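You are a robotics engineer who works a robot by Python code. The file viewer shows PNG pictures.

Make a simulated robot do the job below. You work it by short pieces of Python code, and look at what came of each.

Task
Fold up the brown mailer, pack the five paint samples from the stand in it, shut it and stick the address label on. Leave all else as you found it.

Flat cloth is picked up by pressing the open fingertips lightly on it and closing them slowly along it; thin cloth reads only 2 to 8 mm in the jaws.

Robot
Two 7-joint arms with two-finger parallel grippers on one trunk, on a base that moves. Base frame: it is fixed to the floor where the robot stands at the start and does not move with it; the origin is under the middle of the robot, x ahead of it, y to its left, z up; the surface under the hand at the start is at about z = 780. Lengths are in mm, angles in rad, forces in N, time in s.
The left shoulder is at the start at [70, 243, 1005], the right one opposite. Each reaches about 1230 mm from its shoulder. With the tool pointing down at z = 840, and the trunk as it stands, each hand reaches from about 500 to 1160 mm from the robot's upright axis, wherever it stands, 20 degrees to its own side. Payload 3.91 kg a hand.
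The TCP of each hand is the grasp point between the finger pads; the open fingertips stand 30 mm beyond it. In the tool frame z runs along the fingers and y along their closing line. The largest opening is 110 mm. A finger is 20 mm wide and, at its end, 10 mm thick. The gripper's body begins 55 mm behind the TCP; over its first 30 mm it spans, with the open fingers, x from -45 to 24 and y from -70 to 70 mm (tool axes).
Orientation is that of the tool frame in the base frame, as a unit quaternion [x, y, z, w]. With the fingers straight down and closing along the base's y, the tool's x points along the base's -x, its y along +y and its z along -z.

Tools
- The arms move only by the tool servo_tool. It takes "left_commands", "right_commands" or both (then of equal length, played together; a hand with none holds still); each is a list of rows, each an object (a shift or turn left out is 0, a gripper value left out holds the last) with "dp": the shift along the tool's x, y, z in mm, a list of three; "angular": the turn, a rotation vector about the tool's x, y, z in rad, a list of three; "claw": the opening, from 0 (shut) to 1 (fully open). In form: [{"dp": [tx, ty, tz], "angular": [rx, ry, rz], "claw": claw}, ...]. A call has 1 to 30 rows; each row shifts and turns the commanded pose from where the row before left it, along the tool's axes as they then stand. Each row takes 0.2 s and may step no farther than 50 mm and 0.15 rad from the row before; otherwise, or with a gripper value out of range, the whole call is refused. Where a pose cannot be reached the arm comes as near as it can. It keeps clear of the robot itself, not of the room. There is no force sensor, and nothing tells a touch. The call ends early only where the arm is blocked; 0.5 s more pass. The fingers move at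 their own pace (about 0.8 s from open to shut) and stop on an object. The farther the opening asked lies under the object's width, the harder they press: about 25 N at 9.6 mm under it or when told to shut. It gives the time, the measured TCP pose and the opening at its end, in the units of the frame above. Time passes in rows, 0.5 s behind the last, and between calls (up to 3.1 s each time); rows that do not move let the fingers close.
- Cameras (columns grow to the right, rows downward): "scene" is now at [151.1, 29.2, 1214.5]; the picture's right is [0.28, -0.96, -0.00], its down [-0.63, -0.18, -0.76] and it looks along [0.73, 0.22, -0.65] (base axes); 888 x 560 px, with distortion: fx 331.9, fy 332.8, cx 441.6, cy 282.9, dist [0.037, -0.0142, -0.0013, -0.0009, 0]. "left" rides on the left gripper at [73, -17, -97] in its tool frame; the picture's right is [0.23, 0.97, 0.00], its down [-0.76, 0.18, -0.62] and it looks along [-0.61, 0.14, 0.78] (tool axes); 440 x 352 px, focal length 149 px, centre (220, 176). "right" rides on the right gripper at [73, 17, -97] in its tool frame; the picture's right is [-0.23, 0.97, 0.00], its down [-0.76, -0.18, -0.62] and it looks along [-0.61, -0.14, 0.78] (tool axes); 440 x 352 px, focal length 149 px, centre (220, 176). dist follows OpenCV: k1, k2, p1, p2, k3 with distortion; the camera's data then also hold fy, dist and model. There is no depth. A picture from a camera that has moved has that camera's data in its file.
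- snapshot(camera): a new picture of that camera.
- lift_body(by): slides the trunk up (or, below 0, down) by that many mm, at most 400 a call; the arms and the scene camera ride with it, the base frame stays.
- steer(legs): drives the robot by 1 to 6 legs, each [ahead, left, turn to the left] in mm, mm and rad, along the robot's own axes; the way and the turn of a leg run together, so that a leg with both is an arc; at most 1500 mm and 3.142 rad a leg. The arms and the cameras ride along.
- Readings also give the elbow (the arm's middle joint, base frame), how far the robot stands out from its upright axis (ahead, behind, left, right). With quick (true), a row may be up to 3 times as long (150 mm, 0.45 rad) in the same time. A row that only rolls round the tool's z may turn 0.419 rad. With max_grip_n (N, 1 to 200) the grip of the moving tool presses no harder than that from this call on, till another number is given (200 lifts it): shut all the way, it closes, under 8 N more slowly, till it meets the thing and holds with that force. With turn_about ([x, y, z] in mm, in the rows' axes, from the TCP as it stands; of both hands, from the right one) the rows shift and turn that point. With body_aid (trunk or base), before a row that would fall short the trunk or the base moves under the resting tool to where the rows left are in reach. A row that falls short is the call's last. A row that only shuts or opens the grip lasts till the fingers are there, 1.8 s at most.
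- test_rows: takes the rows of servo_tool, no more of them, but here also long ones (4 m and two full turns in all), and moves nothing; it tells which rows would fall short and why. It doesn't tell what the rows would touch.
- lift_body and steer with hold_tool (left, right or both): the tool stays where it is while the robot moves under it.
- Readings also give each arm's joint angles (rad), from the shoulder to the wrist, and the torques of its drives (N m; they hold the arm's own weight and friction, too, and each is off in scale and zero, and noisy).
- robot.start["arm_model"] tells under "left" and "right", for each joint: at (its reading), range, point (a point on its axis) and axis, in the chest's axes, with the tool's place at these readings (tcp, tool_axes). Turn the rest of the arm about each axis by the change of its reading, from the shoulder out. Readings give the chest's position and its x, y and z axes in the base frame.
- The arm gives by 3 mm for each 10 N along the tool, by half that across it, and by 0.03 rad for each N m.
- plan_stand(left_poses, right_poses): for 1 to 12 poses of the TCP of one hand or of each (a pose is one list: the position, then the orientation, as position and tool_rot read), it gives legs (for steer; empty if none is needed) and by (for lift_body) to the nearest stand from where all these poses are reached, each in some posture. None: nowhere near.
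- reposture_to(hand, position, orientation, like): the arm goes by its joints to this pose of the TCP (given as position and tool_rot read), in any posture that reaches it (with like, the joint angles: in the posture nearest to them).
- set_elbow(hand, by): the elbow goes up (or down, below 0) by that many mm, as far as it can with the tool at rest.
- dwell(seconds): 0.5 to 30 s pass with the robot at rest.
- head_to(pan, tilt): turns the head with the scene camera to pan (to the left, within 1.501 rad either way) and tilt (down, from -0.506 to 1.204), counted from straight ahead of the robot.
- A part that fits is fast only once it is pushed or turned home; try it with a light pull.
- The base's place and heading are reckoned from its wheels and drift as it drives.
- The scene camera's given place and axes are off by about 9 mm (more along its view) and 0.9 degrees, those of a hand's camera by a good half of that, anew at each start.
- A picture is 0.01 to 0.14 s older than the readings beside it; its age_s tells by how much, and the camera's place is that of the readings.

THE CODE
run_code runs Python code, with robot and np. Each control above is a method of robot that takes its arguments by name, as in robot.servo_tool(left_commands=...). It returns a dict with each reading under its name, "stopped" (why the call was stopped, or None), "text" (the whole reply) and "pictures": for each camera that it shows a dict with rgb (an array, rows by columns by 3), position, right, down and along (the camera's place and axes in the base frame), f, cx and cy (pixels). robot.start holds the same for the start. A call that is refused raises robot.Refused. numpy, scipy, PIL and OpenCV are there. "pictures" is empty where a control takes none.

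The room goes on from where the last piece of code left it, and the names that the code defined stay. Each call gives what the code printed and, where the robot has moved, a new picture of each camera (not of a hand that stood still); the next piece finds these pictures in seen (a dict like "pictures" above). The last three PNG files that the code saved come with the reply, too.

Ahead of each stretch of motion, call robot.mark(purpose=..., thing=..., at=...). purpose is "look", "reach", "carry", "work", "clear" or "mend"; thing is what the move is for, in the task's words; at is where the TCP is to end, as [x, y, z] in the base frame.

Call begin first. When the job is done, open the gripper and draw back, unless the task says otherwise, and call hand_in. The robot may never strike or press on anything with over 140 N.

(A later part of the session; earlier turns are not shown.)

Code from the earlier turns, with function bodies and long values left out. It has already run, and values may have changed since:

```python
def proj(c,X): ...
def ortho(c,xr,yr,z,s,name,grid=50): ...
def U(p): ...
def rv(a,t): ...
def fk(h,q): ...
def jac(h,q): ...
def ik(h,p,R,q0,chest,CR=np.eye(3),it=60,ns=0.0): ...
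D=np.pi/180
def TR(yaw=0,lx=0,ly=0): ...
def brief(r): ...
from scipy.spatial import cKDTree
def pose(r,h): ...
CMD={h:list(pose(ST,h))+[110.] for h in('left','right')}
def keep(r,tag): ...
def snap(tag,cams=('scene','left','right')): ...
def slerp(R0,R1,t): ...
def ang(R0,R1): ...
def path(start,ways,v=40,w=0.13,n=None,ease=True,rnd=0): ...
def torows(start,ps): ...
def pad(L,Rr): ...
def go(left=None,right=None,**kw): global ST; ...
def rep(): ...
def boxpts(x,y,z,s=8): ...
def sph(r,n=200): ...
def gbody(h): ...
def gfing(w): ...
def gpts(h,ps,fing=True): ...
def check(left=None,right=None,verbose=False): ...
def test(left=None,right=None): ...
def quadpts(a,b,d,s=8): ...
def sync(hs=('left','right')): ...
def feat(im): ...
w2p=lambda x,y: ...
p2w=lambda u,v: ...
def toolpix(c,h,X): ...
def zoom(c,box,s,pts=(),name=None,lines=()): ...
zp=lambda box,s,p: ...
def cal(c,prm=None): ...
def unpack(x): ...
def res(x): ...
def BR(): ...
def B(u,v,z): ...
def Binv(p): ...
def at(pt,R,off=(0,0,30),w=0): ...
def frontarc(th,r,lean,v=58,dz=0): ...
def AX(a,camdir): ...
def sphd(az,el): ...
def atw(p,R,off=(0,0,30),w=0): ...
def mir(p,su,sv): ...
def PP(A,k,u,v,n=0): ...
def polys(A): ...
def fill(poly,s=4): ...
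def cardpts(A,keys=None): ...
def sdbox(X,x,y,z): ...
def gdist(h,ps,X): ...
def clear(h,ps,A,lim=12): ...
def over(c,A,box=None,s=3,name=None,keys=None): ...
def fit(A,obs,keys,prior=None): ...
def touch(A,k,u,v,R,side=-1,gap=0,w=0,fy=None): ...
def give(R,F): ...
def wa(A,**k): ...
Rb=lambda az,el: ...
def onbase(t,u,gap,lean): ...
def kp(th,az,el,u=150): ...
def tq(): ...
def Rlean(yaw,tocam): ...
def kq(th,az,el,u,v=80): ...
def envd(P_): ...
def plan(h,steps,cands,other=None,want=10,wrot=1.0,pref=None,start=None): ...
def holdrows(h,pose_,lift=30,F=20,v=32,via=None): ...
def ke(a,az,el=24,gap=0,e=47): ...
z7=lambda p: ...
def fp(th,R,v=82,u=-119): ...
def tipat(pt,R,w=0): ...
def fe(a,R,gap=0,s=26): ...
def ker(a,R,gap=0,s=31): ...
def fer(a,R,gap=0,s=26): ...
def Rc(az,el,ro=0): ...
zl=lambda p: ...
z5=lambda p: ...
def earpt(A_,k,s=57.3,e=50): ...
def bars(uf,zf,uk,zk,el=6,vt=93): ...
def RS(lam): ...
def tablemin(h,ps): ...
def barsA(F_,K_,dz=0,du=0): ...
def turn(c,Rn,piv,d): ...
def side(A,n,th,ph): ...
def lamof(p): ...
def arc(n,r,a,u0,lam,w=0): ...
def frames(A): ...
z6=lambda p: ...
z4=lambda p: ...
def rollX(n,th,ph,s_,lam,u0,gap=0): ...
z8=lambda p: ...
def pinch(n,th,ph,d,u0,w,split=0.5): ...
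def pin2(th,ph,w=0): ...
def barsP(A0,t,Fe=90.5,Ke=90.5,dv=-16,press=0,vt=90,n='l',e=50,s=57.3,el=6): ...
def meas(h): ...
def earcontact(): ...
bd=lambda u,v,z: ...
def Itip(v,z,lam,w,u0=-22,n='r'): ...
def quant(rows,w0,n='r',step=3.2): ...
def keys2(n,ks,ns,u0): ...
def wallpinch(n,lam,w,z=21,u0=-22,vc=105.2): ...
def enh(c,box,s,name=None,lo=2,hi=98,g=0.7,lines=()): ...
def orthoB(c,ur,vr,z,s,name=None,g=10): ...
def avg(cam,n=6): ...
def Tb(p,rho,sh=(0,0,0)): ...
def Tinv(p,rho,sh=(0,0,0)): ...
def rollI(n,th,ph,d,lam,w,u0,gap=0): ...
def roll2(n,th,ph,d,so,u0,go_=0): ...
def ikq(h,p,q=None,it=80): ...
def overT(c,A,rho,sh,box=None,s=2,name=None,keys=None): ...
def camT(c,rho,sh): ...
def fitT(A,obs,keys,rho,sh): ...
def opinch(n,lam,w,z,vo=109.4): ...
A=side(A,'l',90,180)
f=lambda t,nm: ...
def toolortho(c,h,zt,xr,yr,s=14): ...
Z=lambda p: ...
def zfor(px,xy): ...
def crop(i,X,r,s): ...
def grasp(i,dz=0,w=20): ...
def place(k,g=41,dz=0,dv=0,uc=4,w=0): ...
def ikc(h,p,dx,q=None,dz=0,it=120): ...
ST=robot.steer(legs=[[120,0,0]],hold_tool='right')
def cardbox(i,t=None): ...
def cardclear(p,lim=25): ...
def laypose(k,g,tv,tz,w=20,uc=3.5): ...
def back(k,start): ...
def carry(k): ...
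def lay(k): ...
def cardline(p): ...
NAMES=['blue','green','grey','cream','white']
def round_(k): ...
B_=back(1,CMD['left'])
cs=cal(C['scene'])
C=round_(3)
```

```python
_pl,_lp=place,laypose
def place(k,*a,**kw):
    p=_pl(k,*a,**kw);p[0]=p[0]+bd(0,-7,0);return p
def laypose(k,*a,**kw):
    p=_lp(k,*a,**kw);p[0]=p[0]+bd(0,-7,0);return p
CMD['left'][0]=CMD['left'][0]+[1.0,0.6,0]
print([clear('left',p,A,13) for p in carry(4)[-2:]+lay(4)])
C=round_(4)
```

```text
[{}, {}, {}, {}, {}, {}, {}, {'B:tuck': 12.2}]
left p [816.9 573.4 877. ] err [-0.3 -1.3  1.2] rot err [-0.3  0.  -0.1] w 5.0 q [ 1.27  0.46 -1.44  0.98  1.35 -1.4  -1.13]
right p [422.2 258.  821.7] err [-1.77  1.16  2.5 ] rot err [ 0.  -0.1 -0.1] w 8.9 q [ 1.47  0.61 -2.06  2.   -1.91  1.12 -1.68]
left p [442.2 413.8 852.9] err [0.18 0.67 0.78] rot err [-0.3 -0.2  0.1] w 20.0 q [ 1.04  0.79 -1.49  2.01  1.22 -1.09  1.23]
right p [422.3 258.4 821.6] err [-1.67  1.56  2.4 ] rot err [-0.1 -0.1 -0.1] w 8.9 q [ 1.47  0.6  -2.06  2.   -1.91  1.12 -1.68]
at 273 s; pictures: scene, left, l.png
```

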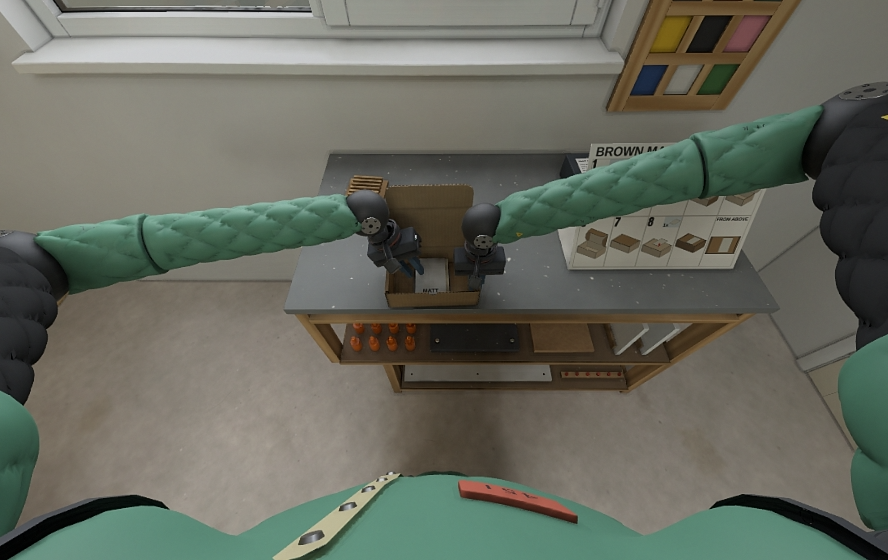

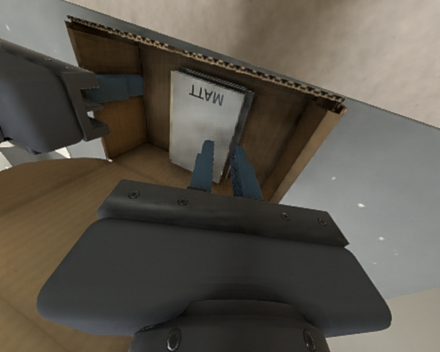

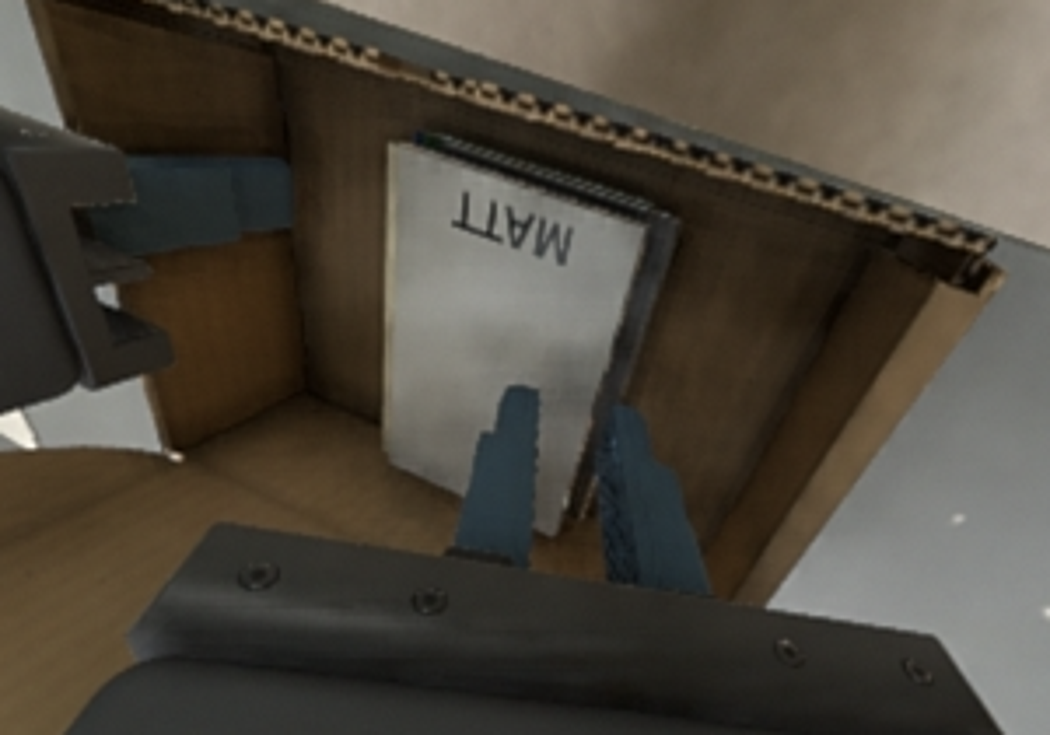

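```python
def inframe(A_,k,u,v,z,x,w,back=0):
    "fingertips at the flat place u, v of panel k; tool z and x given in the flat blank's axes"
    Rk=frames(A_)[k][0];z=np.array(z,float);x=np.array(x,float);R=Rk@np.column_stack([x,np.cross(z,x),z]);return [PP(A_,k,u,v)-R@[0,0,30+back],R,w]
def tuckp(t,w=0,back=0,v=60,d=22): return inframe(wa(A,tuck=t),'tuck',264.5+d,v,(-1,0,0),(0,-1,0),w,back)
def flapp(n,ps,be=0,w=0,back=0,el=45,l=78,e=30):
    s=1 if n=='l' else -1;c_,s_=np.cos(el*D),np.sin(el*D)
    return inframe(wa(A,**{'d'+n:ps,'lid':be}),'d'+n,134.7+l,s*(96.5+e),(-s_,-s*c_,0),(c_,-s*s_,0),w,back)
def track(h,ps,q=None):
    q=np.array(ST[h+'_joint angles']) if q is None else q;out=[]
    for p in ps:
        q,e,mg,pts=ik(h,p[0],p[1],q,np.array(ST['chest position']),np.array(ST['chest axes']).T,it=30,ns=0.03);out.append((q.copy(),e,mg,pts))
    return out
seq=[tuckp(0,24,55),tuckp(0),tuckp(55),tuckp(110),tuckp(55),tuckp(55,24,55),flapp('l',0,0,24,55),flapp('l',0),flapp('l',48),flapp('l',96),flapp('l',96,40)]
As=[A,A,wa(A,tuck=55),wa(A,tuck=110),wa(A,tuck=55)]+[wa(A,tuck=55)]*3+[wa(A,tuck=55,dl=48,dr=48),wa(A,tuck=55,dl=96,dr=96),wa(A,tuck=55,dl=96,dr=96,lid=40)]
q=None;c=CMD['left']
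for p,A_ in zip(seq,As):
    T=track('left',path(c,[p],v=30,w=0.1,ease=False),q);q=T[-1][0];c=p
    print(np.round(p[0]),np.round(q,2),'err',round(max(t[1] for t in T),1),'mg',round(min(t[2] for t in T),2),'elbow',np.round(T[-1][3][3]),clear('left',p,A_,15),round(cKDTree(gpts('left',p)).query(gpts('right',CMD['right']))[0].min()))
q=None;c=CMD['right']
for p,A_ in zip([flapp('r',0,0,24,55),flapp('r',0),flapp('r',48),flapp('r',96),flapp('r',96,40)],As[6:]):
    T=track('right',path(c,[p],v=30,w=0.1,ease=False),q);q=T[-1][0];c=p
    print(np.round(p[0]),np.round(q,2),'err',round(max(t[1] for t in T),1),'mg',round(min(t[2] for t in T),2),'elbow',np.round(T[-1][3][3]),clear('right',p,A_,15),round(envd(gpts('right',p))))
print([round(cKDTree(gpts('left',flapp('l',a,b))).query(gpts('right',flapp('r',a,b)))[0].min()) for a,b in((90,0),(96,0),(96,40))])
```

```text
[ 502.  424. 1086.] [ 1.39  0.68 -1.42  1.97  1.45 -1.66  2.88] err 0.0 mg 0.12 elbow [ 323.  890. 1236.] {} 114
[ 503.  425. 1031.] [ 1.33  0.68 -1.45  1.96  1.38 -1.61  2.87] err 0.0 mg 0.12 elbow [ 317.  890. 1208.] {'f:tuck': -0.0} 90
[ 460.  423. 1009.] [ 0.53  0.56 -0.9   2.31 -0.05 -1.63  2.61] err 0.0 mg 0.07 elbow [141. 843. 910.] {'f:tuck': -0.0} 27
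[455. 423. 961.] [-0.28 -0.39 -0.08  2.08 -0.94  0.16  2.13] err 0.0 mg 0.01 elbow [-216.  372.  817.] {'B:F': 10.7, 'f:tuck': -0.0, 'B:Fel': 12.0, 'B:ol': 12.1, 'B:sl': 11.8, 'B:il': 11.8} 19
[ 460.  423. 1009.] [ 0.1  -0.   -0.39  2.31 -0.32 -1.49  1.87] err 0.0 mg 0.14 elbow [-29. 565. 773.] {'f:tuck': -0.0} 27
[ 415.  421. 1040.] [ 0.08 -0.02 -0.42  2.42 -0.36 -1.58  1.85] err 0.0 mg 0.09 elbow [-42. 555. 772.] {} 66
[499. 551. 987.] [ 0.37  0.57 -0.24  1.95  1.4  -1.63  2.28] err 0.0 mg 0.1 elbow [ 85. 863. 892.] {} 198
[500. 512. 949.] [ 0.37  0.56 -0.34  1.93  1.35 -1.54  2.27] err 0.0 mg 0.42 elbow [ 84. 856. 887.] {'f:dl': -0.0} 157
[463. 494. 948.] [ 0.08 -0.   -0.    2.23  0.47 -1.64  2.64] err 0.0 mg 0.28 elbow [-34. 580. 772.] {'f:dl': -0.0} 139
[451. 454. 948.] [-0.04 -0.4  -0.1   2.27 -0.47 -1.4   3.  ] err 38.3 mg 0.0 elbow [-100.  366.  810.] {'f:dl': -0.0} 55
[400. 452. 892.] [-0.41 -0.4  -0.09  2.2  -0.2  -0.29  2.99] err 41.7 mg 0.0 elbow [-280.  366.  838.] {'f:dl': -0.0} 67
[512. 178. 987.] [ 1.19  0.98 -1.45  1.92 -1.24  0.88 -0.92] err 0.0 mg 0.55 elbow [ 194. -334. 1187.] {} 76
[511. 217. 949.] [ 1.14  0.91 -1.46  1.9  -1.32  0.84 -0.88] err 0.0 mg 0.61 elbow [ 214. -310. 1160.] {'f:dr': -0.0} 90
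[472. 233. 948.] [ 0.87  0.92 -1.26  2.2  -2.45  0.89  0.57] err 0.0 mg 0.32 elbow [ 164. -315. 1087.] {'f:dr': -0.0} 160
[458. 272. 948.] [ 1.1   0.68 -1.57  2.23 -2.84  1.6   1.61] err 0.0 mg 0.0 elbow [ 280. -217. 1104.] {'f:dr': -0.0} 252
[406. 270. 892.] [ 1.7  -0.03 -2.57  2.19 -2.86  2.    2.91] err 127.8 mg 0.0 elbow [ 425.  130. 1347.] {'f:dr': -0.0} 247
[53, 20, 20]
at 273 s; pictures: none, as the robot has not moved
```

```python
def trackd(h,ps,q,dx,dz=0,ns=0.03):
    out=[]
    for p in ps:
        q,e,mg,pts=ik(h,p[0],p[1],q,np.array(ST['chest position'])+[dx,0,dz],np.array(ST['chest axes']).T,it=25,ns=ns);out.append((q.copy(),e,mg,pts))
    return out
fp=lambda n,ps,be=0,w=0,back=0:flapp(n,ps,be,w,back,el=55,l=64,e=34)
for dx in(0,-120,-200,-280):
    for h,n,q0 in(('left','l',[0.37,0.57,-0.24,1.95,1.4,-1.63,2.28]),('right','r',[1.14,0.91,-1.46,1.9,-1.32,0.84,-0.88]),('right','r',[0.4,0.5,-0.4,1.9,-1.7,1.5,-0.85])):
        ps=[fp(n,a) for a in np.linspace(0,95,12)]+[fp(n,95,b) for b in np.linspace(4,34,6)]
        T=trackd(h,ps,np.array(q0),dx);print(dx,h,'err',round(max(t[1] for t in T),1),'mg',[round(T[i][2],2) for i in(0,5,11,14,17)],np.round(T[11][0],2),np.round(T[-1][0],2))
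    T=trackd('left',[tuckp(t) for t in np.linspace(0,110,14)],np.array([0.9,0.6,-0.9,1.9,1.2,-1.6,2.6]),dx);print(dx,'tuck',round(max(t[1] for t in T),1),[round(t[2],2) for t in T[::2]],np.round(T[0][0],2),np.round(T[-1][0],2))
```

```text
0 left err 32.2 mg [np.float64(0.4), np.float64(0.25), np.float64(0.0), np.float64(0.0), np.float64(0.0)] [ 0.02 -0.4  -0.07  2.23 -0.46 -1.6   3.  ] [-0.34 -0.4  -0.1   2.26 -0.28 -0.7   3.  ]
0 right err 62.3 mg [np.float64(0.61), np.float64(0.37), np.float64(0.23), np.float64(0.0), np.float64(0.0)] [ 1.13  0.69 -1.56  2.19 -2.63  1.55  1.57] [ 1.75  0.12 -2.57  2.23 -2.86  1.7   2.75]
0 right err 62.3 mg [np.float64(0.5), np.float64(0.37), np.float64(0.17), np.float64(0.0), np.float64(0.0)] [ 0.95  0.67 -1.37  2.19 -2.69  1.62  1.45] [ 1.75  0.12 -2.57  2.23 -2.86  1.7   2.75]
0 tuck 0.0 [np.float64(0.18), np.float64(0.16), np.float64(0.2), np.float64(0.21), np.float64(0.2), np.float64(0.26), np.float64(0.37)] [ 1.1   0.62 -1.16  1.96  1.25 -1.81  2.82] [-0.28 -0.4  -0.08  2.08 -0.98  0.17  2.16]
-120 left err 40.7 mg [np.float64(0.4), np.float64(0.32), np.float64(0.0), np.float64(0.0), np.float64(0.0)] [ 0.24 -0.4   0.04  1.98 -0.45 -1.55  3.  ] [-0.08 -0.4  -0.    2.06 -0.29 -0.73  3.  ]
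-120 right err 56.4 mg [np.float64(0.91), np.float64(0.63), np.float64(0.34), np.float64(0.02), np.float64(0.0)] [ 1.25  0.64 -1.61  1.95 -2.52  1.37  1.49] [ 1.79  0.17 -2.57  2.03 -2.86  1.45  2.67]
-120 right err 56.4 mg [np.float64(0.49), np.float64(0.63), np.float64(0.26), np.float64(0.0), np.float64(0.0)] [ 1.06  0.62 -1.37  1.95 -2.6   1.46  1.35] [ 1.79  0.17 -2.57  2.03 -2.86  1.45  2.67]
-120 tuck 0.0 [np.float64(0.28), np.float64(0.32), np.float64(0.33), np.float64(0.41), np.float64(0.43), np.float64(0.47), np.float64(0.35)] [ 1.22  0.55 -1.24  1.66  1.27 -1.73  2.64] [-0.03 -0.4   0.    1.87 -1.01  0.14  2.2 ]
-200 left err 47.0 mg [np.float64(0.41), np.float64(0.36), np.float64(0.0), np.float64(0.0), np.float64(0.0)] [ 0.39 -0.4   0.12  1.8  -0.46 -1.49  3.  ] [ 0.08 -0.4   0.07  1.9  -0.3  -0.72  3.  ]
-200 right err 50.8 mg [np.float64(0.93), np.float64(0.83), np.float64(0.42), np.float64(0.08), np.float64(0.0)] [ 1.32  0.58 -1.65  1.76 -2.44  1.25  1.42] [ 1.78  0.19 -2.57  1.87 -2.86  1.3   2.62]
-200 right err 50.8 mg [np.float64(0.49), np.float64(0.7), np.float64(0.32), np.float64(0.06), np.float64(0.0)] [ 1.13  0.57 -1.4   1.76 -2.54  1.36  1.28] [ 1.78  0.19 -2.57  1.87 -2.86  1.3   2.62]
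-200 tuck 0.0 [np.float64(0.33), np.float64(0.4), np.float64(0.41), np.float64(0.46), np.float64(0.52), np.float64(0.55), np.float64(0.29)] [ 1.28  0.47 -1.28  1.42  1.29 -1.68  2.51] [ 0.13 -0.4   0.07  1.71 -0.94  0.16  2.12]
-280 left err 54.0 mg [np.float64(0.43), np.float64(0.41), np.float64(0.0), np.float64(0.0), np.float64(0.0)] [ 0.54 -0.4   0.22  1.59 -0.49 -1.41  3.  ] [ 0.24 -0.4   0.14  1.73 -0.31 -0.68  3.  ]
-280 right err 44.0 mg [np.float64(0.86), np.float64(0.98), np.float64(0.51), np.float64(0.15), np.float64(0.0)] [ 1.38  0.51 -1.71  1.55 -2.36  1.13  1.34] [ 1.77  0.18 -2.57  1.7  -2.86  1.15  2.58]
-280 right err 44.0 mg [np.float64(0.49), np.float64(0.76), np.float64(0.4), np.float64(0.13), np.float64(0.0)] [ 1.2   0.51 -1.44  1.55 -2.47  1.25  1.2 ] [ 1.77  0.18 -2.57  1.7  -2.86  1.15  2.58]
-280 tuck 0.0 [np.float64(0.37), np.float64(0.48), np.float64(0.49), np.float64(0.51), np.float64(0.55), np.float64(0.57), np.float64(0.22)] [ 1.34  0.36 -1.31  1.15  1.29 -1.63  2.35] [ 0.29 -0.4   0.14  1.52 -0.82  0.19  1.98]
at 273 s; pictures: none, as the robot has not moved
```

```python
def tuckp(t,w=0,back=0,v=45,d=22): return inframe(wa(A,tuck=t),'tuck',264.5+d,v,(-1,0,0),(0,1,0),w,back)
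FP={'l':dict(el=45,l=66,e=35,cam=-1),'r':dict(el=60,l=66,e=35,cam=1)}
def flapp(n,ps,be=0,w=0,back=0):
    f=FP[n];s=1 if n=='l' else -1;c_,s_=np.cos(f['el']*D),np.sin(f['el']*D)
    return inframe(wa(A,**{'d'+n:ps,'lid':be}),'d'+n,134.7+f['l'],s*(96.5+f['e']),(-s_,-s*c_,0),f['cam']*np.array([c_,-s*s_,0]),w,back)
def chain(c,ws,v=30,w=0.1):
    out=[];idx=[]
    for p in ws: out+=path(c,[p],v=v,w=w,ease=False);c=p;idx.append(len(out)-1)
    return out,idx
wl=[tuckp(0,24,55),tuckp(0),tuckp(55),tuckp(110),tuckp(55),tuckp(55,24,55),flapp('l',0,0,24,55),flapp('l',0),flapp('l',48),flapp('l',95),flapp('l',95,25),flapp('l',95,40)]
wr=[flapp('r',0,0,24,55),flapp('r',0),flapp('r',48),flapp('r',95),flapp('r',95,15),flapp('r',95,25)]
for dx in(0,-100,-180):
    for h,ws in(('left',wl),('right',wr)):
        ps,idx=chain(CMD[h],ws);T=trackd(h,ps,np.array(ST[h+'_joint angles']),dx,ns=0.0)
        print(dx,h,'err',round(max(t[1] for t in T),1),'mg',[float(round(T[i][2],2)) for i in idx])
        if dx==0:
            for i in idx: print('    ',np.round(T[i][0],2),np.round(T[i][3][3]))
def testlong(h,ws):
    r=robot.test_rows(**{h+'_commands':torows(CMD[h],ws)});print(r['text'].split('\n')[0][:600] if 'in reach' in r['text'][:40] else r['text'][:700])
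try: testlong('left',wl[:5]);testlong('right',wr)
except Exception as e: print(e)
```

```text
0 left err 0.0 mg [0.49, 0.52, 0.21, 0.23, 0.21, 0.11, 0.57, 0.59, 0.29, 0.25, 0.25, 0.34]
     [ 1.57  0.66 -1.63  1.96  1.54 -1.51 -0.23] [ 335.  881. 1304.]
     [ 1.49  0.65 -1.64  1.95  1.46 -1.48 -0.23] [ 335.  879. 1267.]
     [ 1.38  0.68 -1.82  2.3   0.25 -1.58  0.22] [ 317.  893. 1215.]
     [ 1.07  0.62 -1.93  2.07 -1.02 -1.78  0.27] [ 281.  868. 1077.]
     [ 1.41  0.67 -1.85  2.3   0.26 -1.57  0.24] [ 321.  890. 1227.]
     [ 1.46  0.67 -1.86  2.41  0.3  -1.67  0.28] [ 327.  887. 1246.]
     [ 1.35  1.08 -1.68  1.94  2.01 -0.76 -1.01] [ 161. 1041. 1241.]
     [ 1.32  1.01 -1.72  1.92  1.96 -0.69 -0.97] [ 191. 1019. 1223.]
     [ 1.22  1.04 -1.71  2.23  0.55 -0.72  0.88] [ 168. 1029. 1200.]
     [ 1.1   0.77 -1.61  2.27  0.28 -1.57  1.66] [ 251.  932. 1120.]
     [ 0.95  0.76 -1.73  2.26 -0.38 -1.64  1.78] [ 219.  927. 1060.]
     [ 0.85  0.74 -1.77  2.18 -0.75 -1.66  1.84] [ 197.  918. 1022.]
0 right err 2.0 mg [0.56, 0.6, 0.36, 0.34, 0.1, 0.0]
     [ 1.63  0.89 -1.94  1.95 -1.32  0.82 -0.72] [ 255. -302. 1313.]
     [ 1.56  0.83 -1.96  1.92 -1.38  0.76 -0.68] [ 277. -279. 1289.]
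     [ 1.53  0.84 -1.96  2.15 -2.23  0.83  0.8 ] [ 272. -284. 1276.]
     [ 1.46  0.65 -1.89  2.18 -2.42  1.38  1.76] [ 333. -204. 1244.]
     [ 1.49  0.61 -2.07  2.25 -2.77  1.45  2.  ] [ 346. -186. 1252.]
     [ 1.77  0.31 -2.5   2.26 -2.86  1.46  2.51] [ 403.  -48. 1379.]
-100 left err 0.0 mg [0.49, 0.53, 0.41, 0.39, 0.41, 0.3, 0.81, 0.84, 0.5, 0.44, 0.42, 0.49]
-100 right err 1.8 mg [0.62, 0.61, 0.53, 0.54, 0.18, 0.0]
-180 left err 0.0 mg [0.49, 0.53, 0.58, 0.52, 0.58, 0.46, 0.81, 0.83, 0.68, 0.62, 0.57, 0.61]
-180 right err 0.0 mg [0.62, 0.61, 0.49, 0.5, 0.25, 0.01]
every row is in reach
every row is in reach
at 273 s; pictures: scene
```

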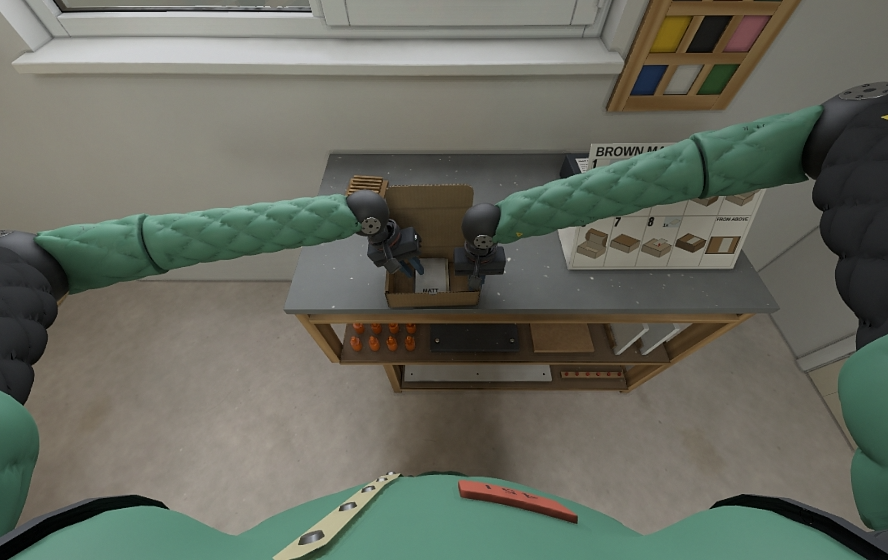

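```python
FP={'l':dict(el=45,l=60,e=38,cam=-1),'r':dict(el=68,l=62,e=43,cam=1)}
cl=CMD['left'];mr=meas('right');print(mr[0]-CMD['right'][0])
pl=flapp('l',0,0,22,70);pr=flapp('r',0,0,22,68)
L=path(cl,[[cl[0]+bd(-3,12,50),cl[1],20],[B(-8,150,150),slerp(cl[1],pl[1],0.2),20],[B(15,205,195),slerp(cl[1],pl[1],0.65),20],[pl[0],pl[1],20]],v=36,w=0.125,rnd=20)
cr=CMD['right']
Rr=[[cr[0]+[0,0,2],cr[1],26],[cr[0]+[0,0,5],cr[1],26]]
Rr+=path(Rr[-1],[[cr[0]+[0,0,72],cr[1],26],[B(-10,-160,190),slerp(cr[1],pr[1],0.35),26],[B(25,-180,225),slerp(cr[1],pr[1],0.7),22],pr],v=36,w=0.135,rnd=20)
Rr=quant(Rr,26)
print(len(L),len(Rr));check(L,Rr)
for p in L: print('L',np.round(Binv(p[0])),clear('left',p,A,16))
for p in Rr: print('R',np.round(Binv(p[0])),round(p[2]),clear('right',p,A,16))
for ps,be in[(0,0),(30,0),(60,0),(95,0),(95,15),(95,30)]:
    A_=wa(A,dl=ps,dr=ps,lid=be);a,b=flapp('l',ps,be),flapp('r',ps,be);print(ps,be,clear('left',a,A_,20),clear('right',b,A_,20),round(cKDTree(gpts('left',a)).query(gpts('right',b))[0].min()),tablemin('left',[a]))
```

```text
[-1.67  1.56  2.4 ]
17 18
18 rows {'left ikerr': (-0.0, 17), 'left margin': (0.38, 5), 'left zmin': (828.36, 0), 'left body zmin': (888.45, 0), 'left sheet': (373.25, 0), 'left stand': (168.83, 16), 'left disp': (488.46, 0), 'left wall': (338.71, 17), 'right ikerr': (-0.0, 17), 'right margin': (0.43, 8), 'right zmin': (791.2, 0), 'right body zmin': (876.2, 0), 'right sheet': (124.49, 17), 'right stand': (270.13, 0), 'right disp': (273.39, 17), 'right wall': (321.47, 17), 'hands': (44.6, 0)}
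{'left': array([ 0.92,  1.07, -1.14,  1.94,  1.84, -0.98, -0.93]), 'right': array([ 1.36,  0.89, -1.56,  1.96, -1.55,  1.15, -0.58])}
L [ 3. 54. 83.] {'B:tuck': 15.8}
L [  1.  60. 108.] {}
L [ -1.  81. 128.] {}
L [ -4. 113. 138.] {}
L [ -7. 143. 148.] {}
L [ -5. 158. 156.] {}
L [ -1. 167. 164.] {}
L [  3. 175. 171.] {}
L [  6. 184. 178.] {}
L [ 10. 193. 185.] {}
L [ 14. 202. 192.] {}
L [ 22. 205. 196.] {}
L [ 33. 205. 197.] {}
L [ 43. 205. 198.] {}
L [ 54. 205. 199.] {}
L [ 61. 205. 199.] {}
L [ 65. 205. 200.] {}
R [ -20. -105.   41.] 26 {'f:base': 9.9, 'f:Fer': 12.8, 'f:or': 9.3, 'f:sr': 8.7, 'f:ir': 8.7}
R [ -20. -105.   44.] 26 {'f:base': 12.9, 'f:Fer': 12.8, 'f:or': 9.3, 'f:sr': 8.7, 'f:ir': 8.7}
R [ -20. -105.   56.] 26 {'f:Fer': 12.8, 'f:or': 9.3, 'f:sr': 8.7, 'f:ir': 8.7}
R [ -20. -105.   82.] 26 {'f:Fer': 12.8, 'f:or': 9.3, 'f:sr': 8.7, 'f:ir': 8.7}
R [ -19. -108.  113.] 26 {'f:sr': 15.8, 'f:ir': 15.8}
R [ -17. -120.  133.] 26 {}
R [ -15. -133.  151.] 26 {'B:tuck': 13.8}
R [ -13. -146.  169.] 26 {}
R [ -10. -158.  187.] 26 {}
R [  -3. -164.  197.] 26 {}
R [   6. -168.  205.] 26 {}
R [  15. -173.  214.] 26 {}
R [  22. -178.  221.] 22 {}
R [  31. -179.  225.] 22 {}
R [  42. -178.  224.] 22 {}
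R [  53. -177.  223.] 22 {}
R [  61. -177.  222.] 22 {}
R [  65. -176.  222.] 22 {}
0 0 {'f:dl': -0.0} {'f:dr': -0.0} 258 122.1
30 0 {'f:dl': -0.0} {'f:dr': -0.0} 226 122.0
60 0 {'f:dl': -0.0} {'f:dr': -0.0} 132 121.9
95 0 {'f:dl': -0.0} {'f:dr': -0.0} 30 121.8
95 15 {'f:dl': -0.0} {'f:dr': -0.0} 30 105.1
95 30 {'f:dl': -0.0} {'f:dr': -0.0} 30 65.6
at 273 s; pictures: none, as the robot has not moved
```

```python
C=snap('pre')
zoom(C['scene'],(200,60,700,480),2,name='a.png');zoom(C['left'],(0,0,440,352),2,name='b.png');zoom(C['right'],(0,0,440,352),2,name='c.png')
for a in L: print('L',np.round(Binv(a[0])),np.round(a[1][:,2],2),np.round(a[1][:,0],2),round(a[2],1))
for a in Rr: print('R',np.round(Binv(a[0])),np.round(a[1][:,2],2),np.round(a[1][:,0],2),round(a[2],1))
```

```text
L [ 3. 54. 83.] [ 0.01 -0.37 -0.93] [-1.   -0.03  0.  ] 20.0
L [  1.  60. 108.] [ 0.01 -0.37 -0.93] [-1.   -0.03  0.  ] 20.0
L [ -1.  81. 128.] [ 0.03 -0.39 -0.92] [-1.    0.02 -0.04] 20.0
L [ -4. 113. 138.] [ 0.05 -0.41 -0.91] [-0.99  0.12 -0.1 ] 20.0
L [ -7. 143. 148.] [ 0.07 -0.43 -0.9 ] [-0.96  0.21 -0.17] 20.0
L [ -5. 158. 156.] [ 0.08 -0.46 -0.89] [-0.93  0.29 -0.24] 20.0
L [ -1. 167. 164.] [ 0.09 -0.48 -0.87] [-0.88  0.38 -0.3 ] 20.0
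L [  3. 175. 171.] [ 0.1  -0.51 -0.85] [-0.81  0.45 -0.37] 20.0
L [  6. 184. 178.] [ 0.11 -0.54 -0.84] [-0.74  0.52 -0.43] 20.0
L [ 10. 193. 185.] [ 0.11 -0.57 -0.82] [-0.66  0.58 -0.48] 20.0
L [ 14. 202. 192.] [ 0.1  -0.59 -0.8 ] [-0.57  0.62 -0.54] 20.0
L [ 22. 205. 196.] [ 0.1  -0.62 -0.78] [-0.47  0.66 -0.58] 20.0
L [ 33. 205. 197.] [ 0.08 -0.64 -0.76] [-0.37  0.69 -0.62] 20.0
L [ 43. 205. 198.] [ 0.07 -0.66 -0.74] [-0.26  0.71 -0.66] 20.0
L [ 54. 205. 199.] [ 0.05 -0.69 -0.73] [-0.14  0.71 -0.69] 20.0
L [ 61. 205. 199.] [ 0.04 -0.7  -0.71] [-0.06  0.71 -0.7 ] 20.0
L [ 65. 205. 200.] [ 0.03 -0.71 -0.71] [-0.02  0.71 -0.71] 20.0
R [ -20. -105.   41.] [ 0.  0. -1.] [-1.   -0.04  0.  ] 26
R [ -20. -105.   44.] [ 0.  0. -1.] [-1.   -0.04  0.  ] 26
R [ -20. -105.   56.] [ 0.  0. -1.] [-1.   -0.04  0.  ] 26
R [ -20. -105.   82.] [ 0.  0. -1.] [-1.   -0.04  0.  ] 26
R [ -19. -108.  113.] [-0.  0. -1.] [-1.   -0.01  0.  ] 26
R [ -17. -120.  133.] [-0.03  0.03 -1.  ] [-0.99  0.11  0.03] 26
R [ -15. -133.  151.] [-0.05  0.06 -1.  ] [-0.97  0.23  0.06] 26
R [ -13. -146.  169.] [-0.06  0.09 -0.99] [-0.93  0.35  0.09] 26
R [ -10. -158.  187.] [-0.07  0.12 -0.99] [-0.88  0.46  0.12] 26
R [  -3. -164.  197.] [-0.08  0.16 -0.98] [-0.81  0.57  0.16] 26
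R [   6. -168.  205.] [-0.08  0.19 -0.98] [-0.73  0.66  0.19] 26
R [  15. -173.  214.] [-0.08  0.22 -0.97] [-0.63  0.74  0.22] 26
R [  22. -178.  221.] [-0.07  0.26 -0.96] [-0.53  0.81  0.26] 22.2
R [  31. -179.  225.] [-0.06  0.29 -0.96] [-0.42  0.86  0.29] 22.2
R [  42. -178.  224.] [-0.05  0.32 -0.95] [-0.3   0.9   0.32] 22.2
R [  53. -177.  223.] [-0.03  0.35 -0.94] [-0.17  0.92  0.35] 22.2
R [  61. -177.  222.] [-0.01  0.37 -0.93] [-0.08  0.93  0.37] 22.2
R [  65. -176.  222.] [-0.01  0.37 -0.93] [-0.04  0.93  0.37] 22.2
at 273 s; pictures: a.png, b.png, c.png
```

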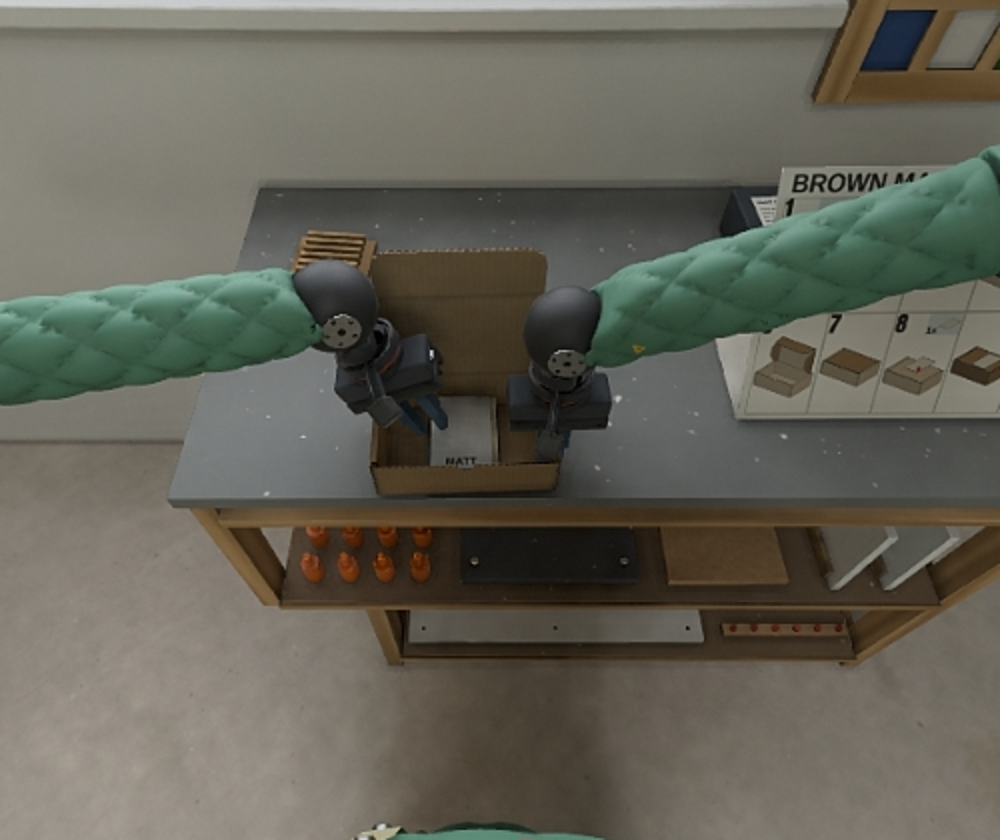

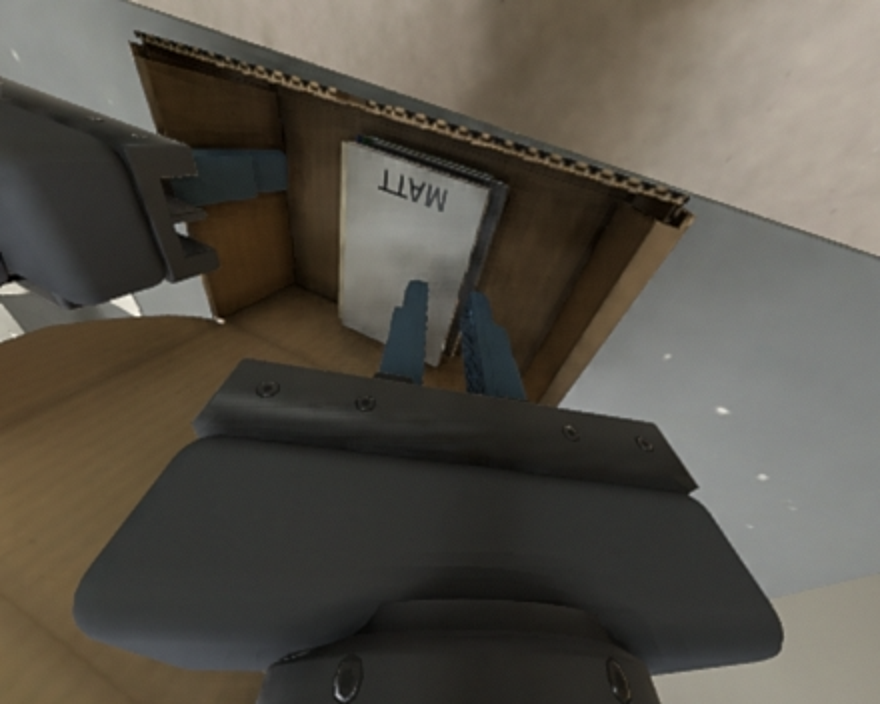

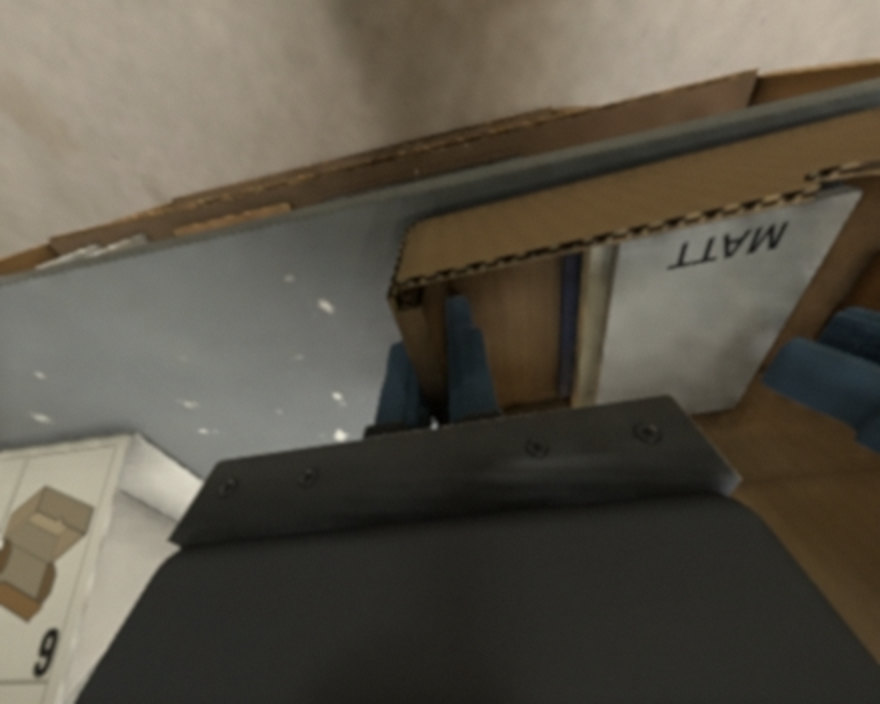

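```python
for i,(a,b) in enumerate(zip(*pad(L,Rr)[:2])): print(i,clear('left',a,A,8),clear('right',b,A,8))
robot.mark(purpose='reach',thing='dust flaps of the brown mailer',at=[float(x) for x in L[-1][0]])
r=go(L,Rr)
C=snap('flap0')
over(C['scene'],A,(250,100,600,350),3,'a.png',['lid','tuck','dl','dr','F']);over(C['left'],A,None,2,'b.png',['lid','tuck','dl','dr','F']);over(C['right'],A,None,2,'c.png',['lid','tuck','dl','dr','F'])
```

```text
0 {} {}
1 {} {}
2 {} {}
3 {} {}
4 {} {}
5 {} {}
6 {} {}
7 {} {}
8 {} {}
9 {} {}
10 {} {}
11 {} {}
12 {} {}
13 {} {}
14 {} {}
15 {} {}
16 {} {}
17 {} {}
left p [498.6 571.5 979.7] err [ 0.46  1.85 -0.3 ] rot err [-0.3 -0.1 -0.1] w 20.0 q [ 1.05  1.1  -1.31  1.96  1.89 -0.9  -0.95]
right p [ 509.1  189.8 1005.6] err [-2.29  1.35  3.44] rot err [-0.2 -0.2 -0.1] w 21.9 q [ 1.58  0.89 -1.83  1.99 -1.48  1.   -0.58]
at 277 s; pictures: scene, right, left, a.png, b.png, c.png
```

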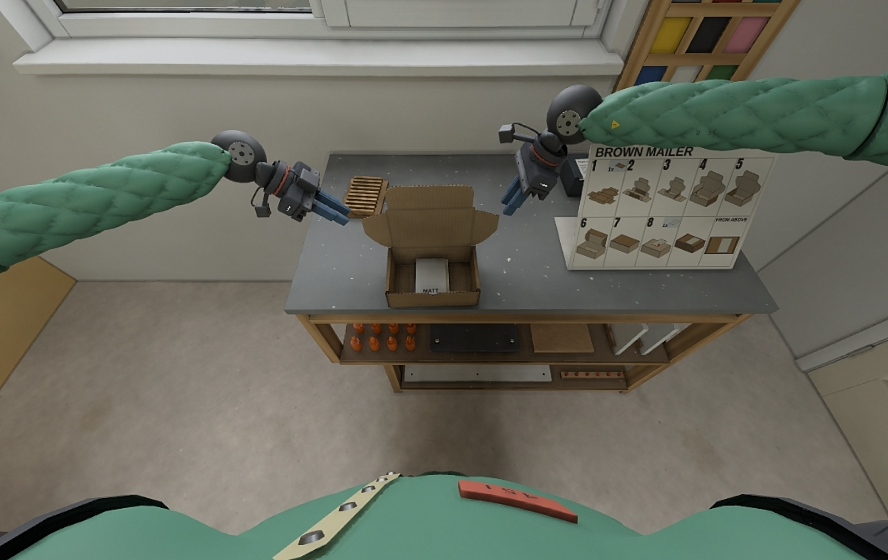

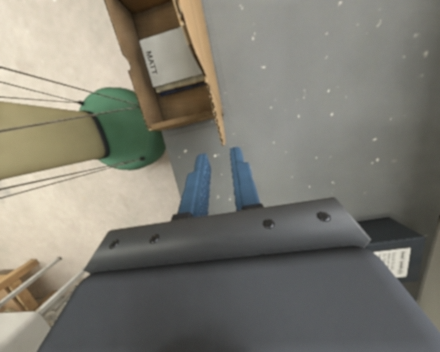

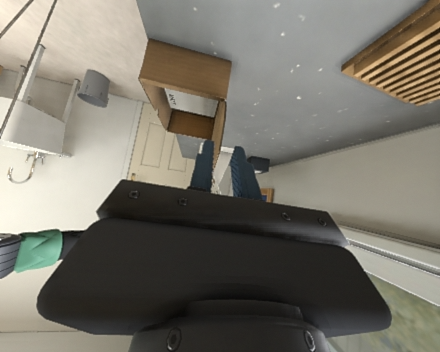

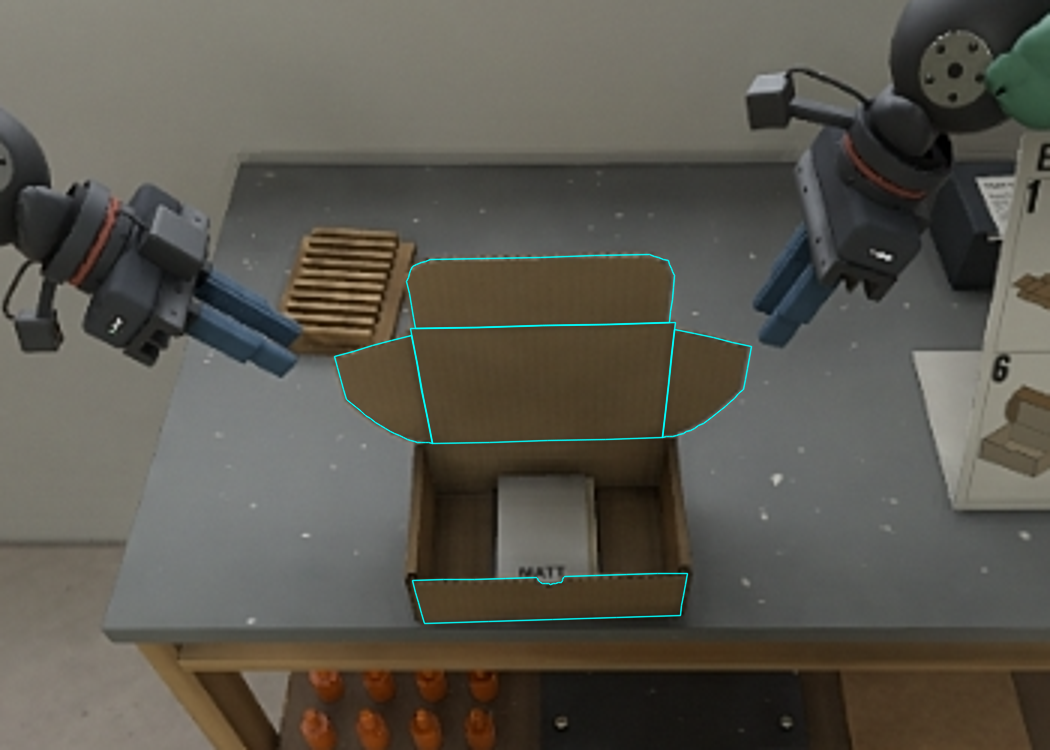

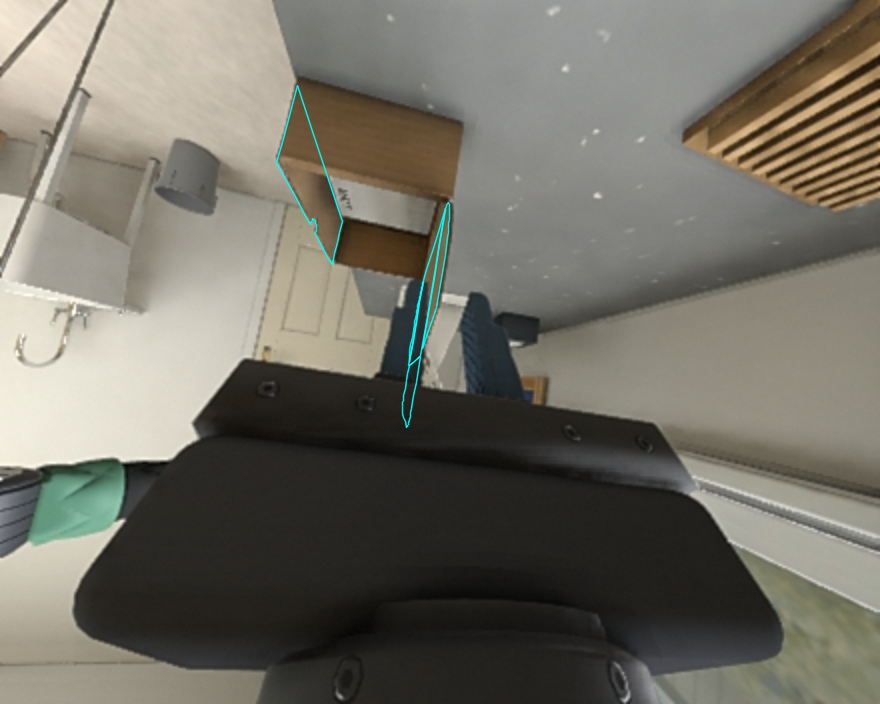

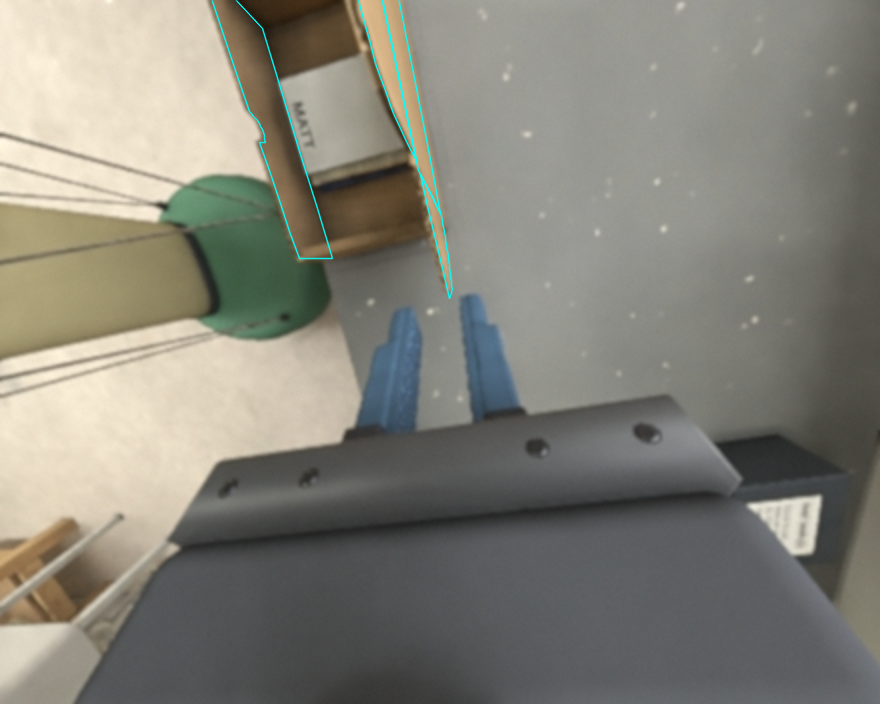

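```python
sync(['left','right'])
def flaprows(n):
    h='left' if n=='l' else 'right'
    a=path(CMD[h],[flapp(n,0,0,CMD[h][2],0)],n=5)
    a+= [flapp(n,0,0,0,0)]
    return a
La,Ra=flaprows('l'),flaprows('r')
def ease(n):
    sp=np.ones(n);sp[0]=sp[-1]=.35;sp[1]=sp[-2]=.75;return np.cumsum(sp)/sp.sum()
ps_=ease(15)*95
Lb=[flapp('l',p,0,0,0) for p in ps_];Rb=[flapp('r',p,0,0,0) for p in ps_]
be_=ease(7)*30
Lc=[flapp('l',95,b,0,0) for b in be_];Rc=[flapp('r',95,b,0,0) for b in be_]
check(La+Lb+Lc,Ra+Rb+Rc)
test(La+Lb+Lc,Ra+Rb+Rc)
for p,b in [(0,0),(30,0),(60,0),(95,0),(95,15),(95,30),(95,35),(95,40)]:
    A_=wa(A,dl=p,dr=p,lid=b)
    print(p,b,clear('left',flapp('l',p,b,2,0),A_,15),clear('right',flapp('r',p,b,2,0),A_,15))
tr=track('right',Ra+Rb+Rc+[flapp('r',95,b,0,0) for b in (33,36,39,42)])
for t in tr[-8:]: print(np.round(t[0],2),round(t[1],2),round(t[2],2))
tr=track('left',La+Lb+Lc+[flapp('l',95,b,0,0) for b in (33,36,39,42)])
for t in tr[-8:]: print(np.round(t[0],2),round(t[1],2),round(t[2],2))
```

```text
28 rows {'left ikerr': (-0.0, 27), 'left margin': (0.23, 17), 'left zmin': (815.95, 27), 'left body zmin': (815.95, 27), 'left sheet': (399.45, 27), 'left stand': (131.17, 4), 'left disp': (529.34, 20), 'left wall': (338.45, 0), 'right ikerr': (-2.15, 27), 'right margin': (0.0, 26), 'right zmin': (872.65, 27), 'right body zmin': (894.14, 27), 'right sheet': (127.67, 1), 'right stand': (297.41, 20), 'right disp': (264.26, 5), 'right wall': (323.48, 1), 'hands': (30.38, 20)}
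{'left': array([ 0.43,  0.72, -1.22,  2.23, -0.66, -1.43,  1.49]), 'right': array([ 1.72,  0.36, -2.46,  2.26, -2.86,  1.44,  2.45])}
every row is in reach
0 0 {'f:dl': 1.0} {'f:dr': 1.0}
30 0 {'f:dl': 1.0} {'f:dr': 1.0}
60 0 {'f:dl': 1.0} {'f:dr': 1.0}
95 0 {'f:dl': 1.0} {'f:dr': 1.0}
95 15 {'f:dl': 1.0} {'f:dr': 1.0}
95 30 {'f:dl': 1.0} {'f:dr': 1.0}
95 35 {'f:dl': 1.0} {'f:dr': 1.0}
95 40 {'f:F': 14.8, 'f:Fel': 14.9, 'f:dl': 1.0, 'f:ol': 12.5, 'f:sl': 11.5, 'f:il': 11.7} {'f:dr': 1.0, 'f:or': 12.3, 'f:sr': 11.0, 'f:ir': 11.0}
[ 1.37  0.66 -1.93  2.24 -2.71  1.45  1.87] 0.0 0.15
[ 1.4   0.63 -2.02  2.26 -2.84  1.47  1.97] 0.0 0.02
[ 1.63  0.46 -2.34  2.26 -2.86  1.44  2.29] 1.07 0.0
[ 1.72  0.36 -2.46  2.26 -2.86  1.44  2.45] 2.15 0.0
[ 1.78  0.24 -2.57  2.26 -2.86  1.46  2.61] 5.55 0.0
[ 1.76  0.21 -2.57  2.25 -2.86  1.52  2.65] 20.11 0.0
[ 1.75  0.18 -2.57  2.24 -2.86  1.57  2.69] 36.03 0.0
[ 1.73  0.15 -2.57  2.23 -2.86  1.63  2.73] 53.08 0.0
[ 0.53  0.73 -1.21  2.27 -0.34 -1.52  1.42] 0.0 0.24
[ 0.5   0.73 -1.23  2.26 -0.49 -1.48  1.46] 0.0 0.26
[ 0.46  0.72 -1.23  2.24 -0.6  -1.45  1.49] 0.0 0.28
[ 0.43  0.72 -1.22  2.23 -0.66 -1.43  1.49] 0.0 0.29
[ 0.4   0.71 -1.22  2.21 -0.73 -1.41  1.51] 0.0 0.3
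[ 0.38  0.71 -1.21  2.19 -0.81 -1.38  1.54] 0.0 0.32
[ 0.35  0.7  -1.2   2.17 -0.89 -1.36  1.57] 0.0 0.35
[ 0.32  0.69 -1.19  2.14 -0.97 -1.34  1.6 ] 0.0 0.37
at 277 s; pictures: scene
```

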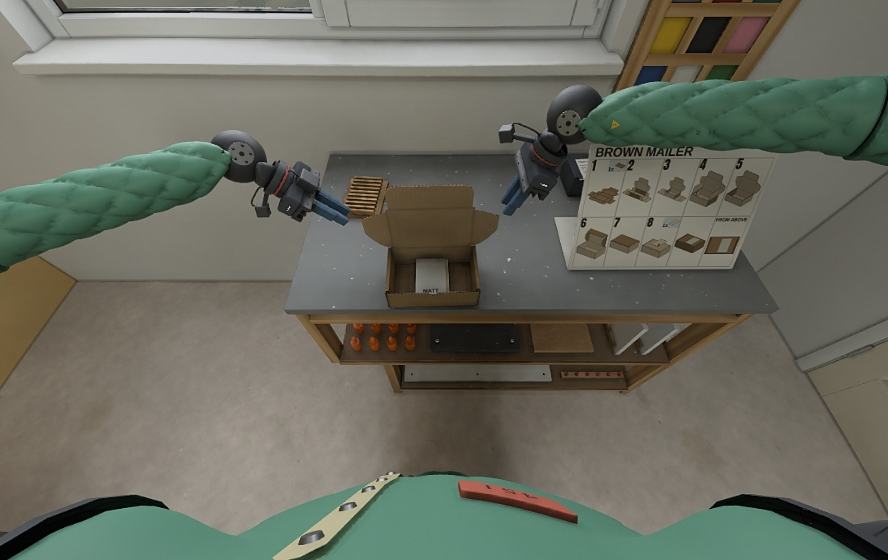

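```python
robot.mark(purpose='reach',thing='dust flaps of the brown mailer',at=[float(x) for x in La[-1][0]])
r=go(La,Ra)
C=snap('flap1')
over(C['scene'],A,(250,100,600,350),3,'a.png',['lid','tuck','dl','dr','F']);over(C['left'],A,None,2,'b.png',['lid','tuck','dl','dr','F']);over(C['right'],A,None,2,'c.png',['lid','tuck','dl','dr','F'])
```

```text
left p [500.1 518.8 931.2] err [-0.18 -1.39  0.69] rot err [ 0.1 -0.   0.1] w 1.9 q [ 1.02  1.01 -1.35  1.94  1.78 -0.84 -0.88]
right p [511.9 214.2 937.5] err [ 0.98  0.27 -1.61] rot err [0.3 0.1 0.1] w 2.4 q [ 1.52  0.82 -1.88  1.94 -1.54  0.92 -0.56]
at 279 s; pictures: scene, right, left, a.png, b.png, c.png
```

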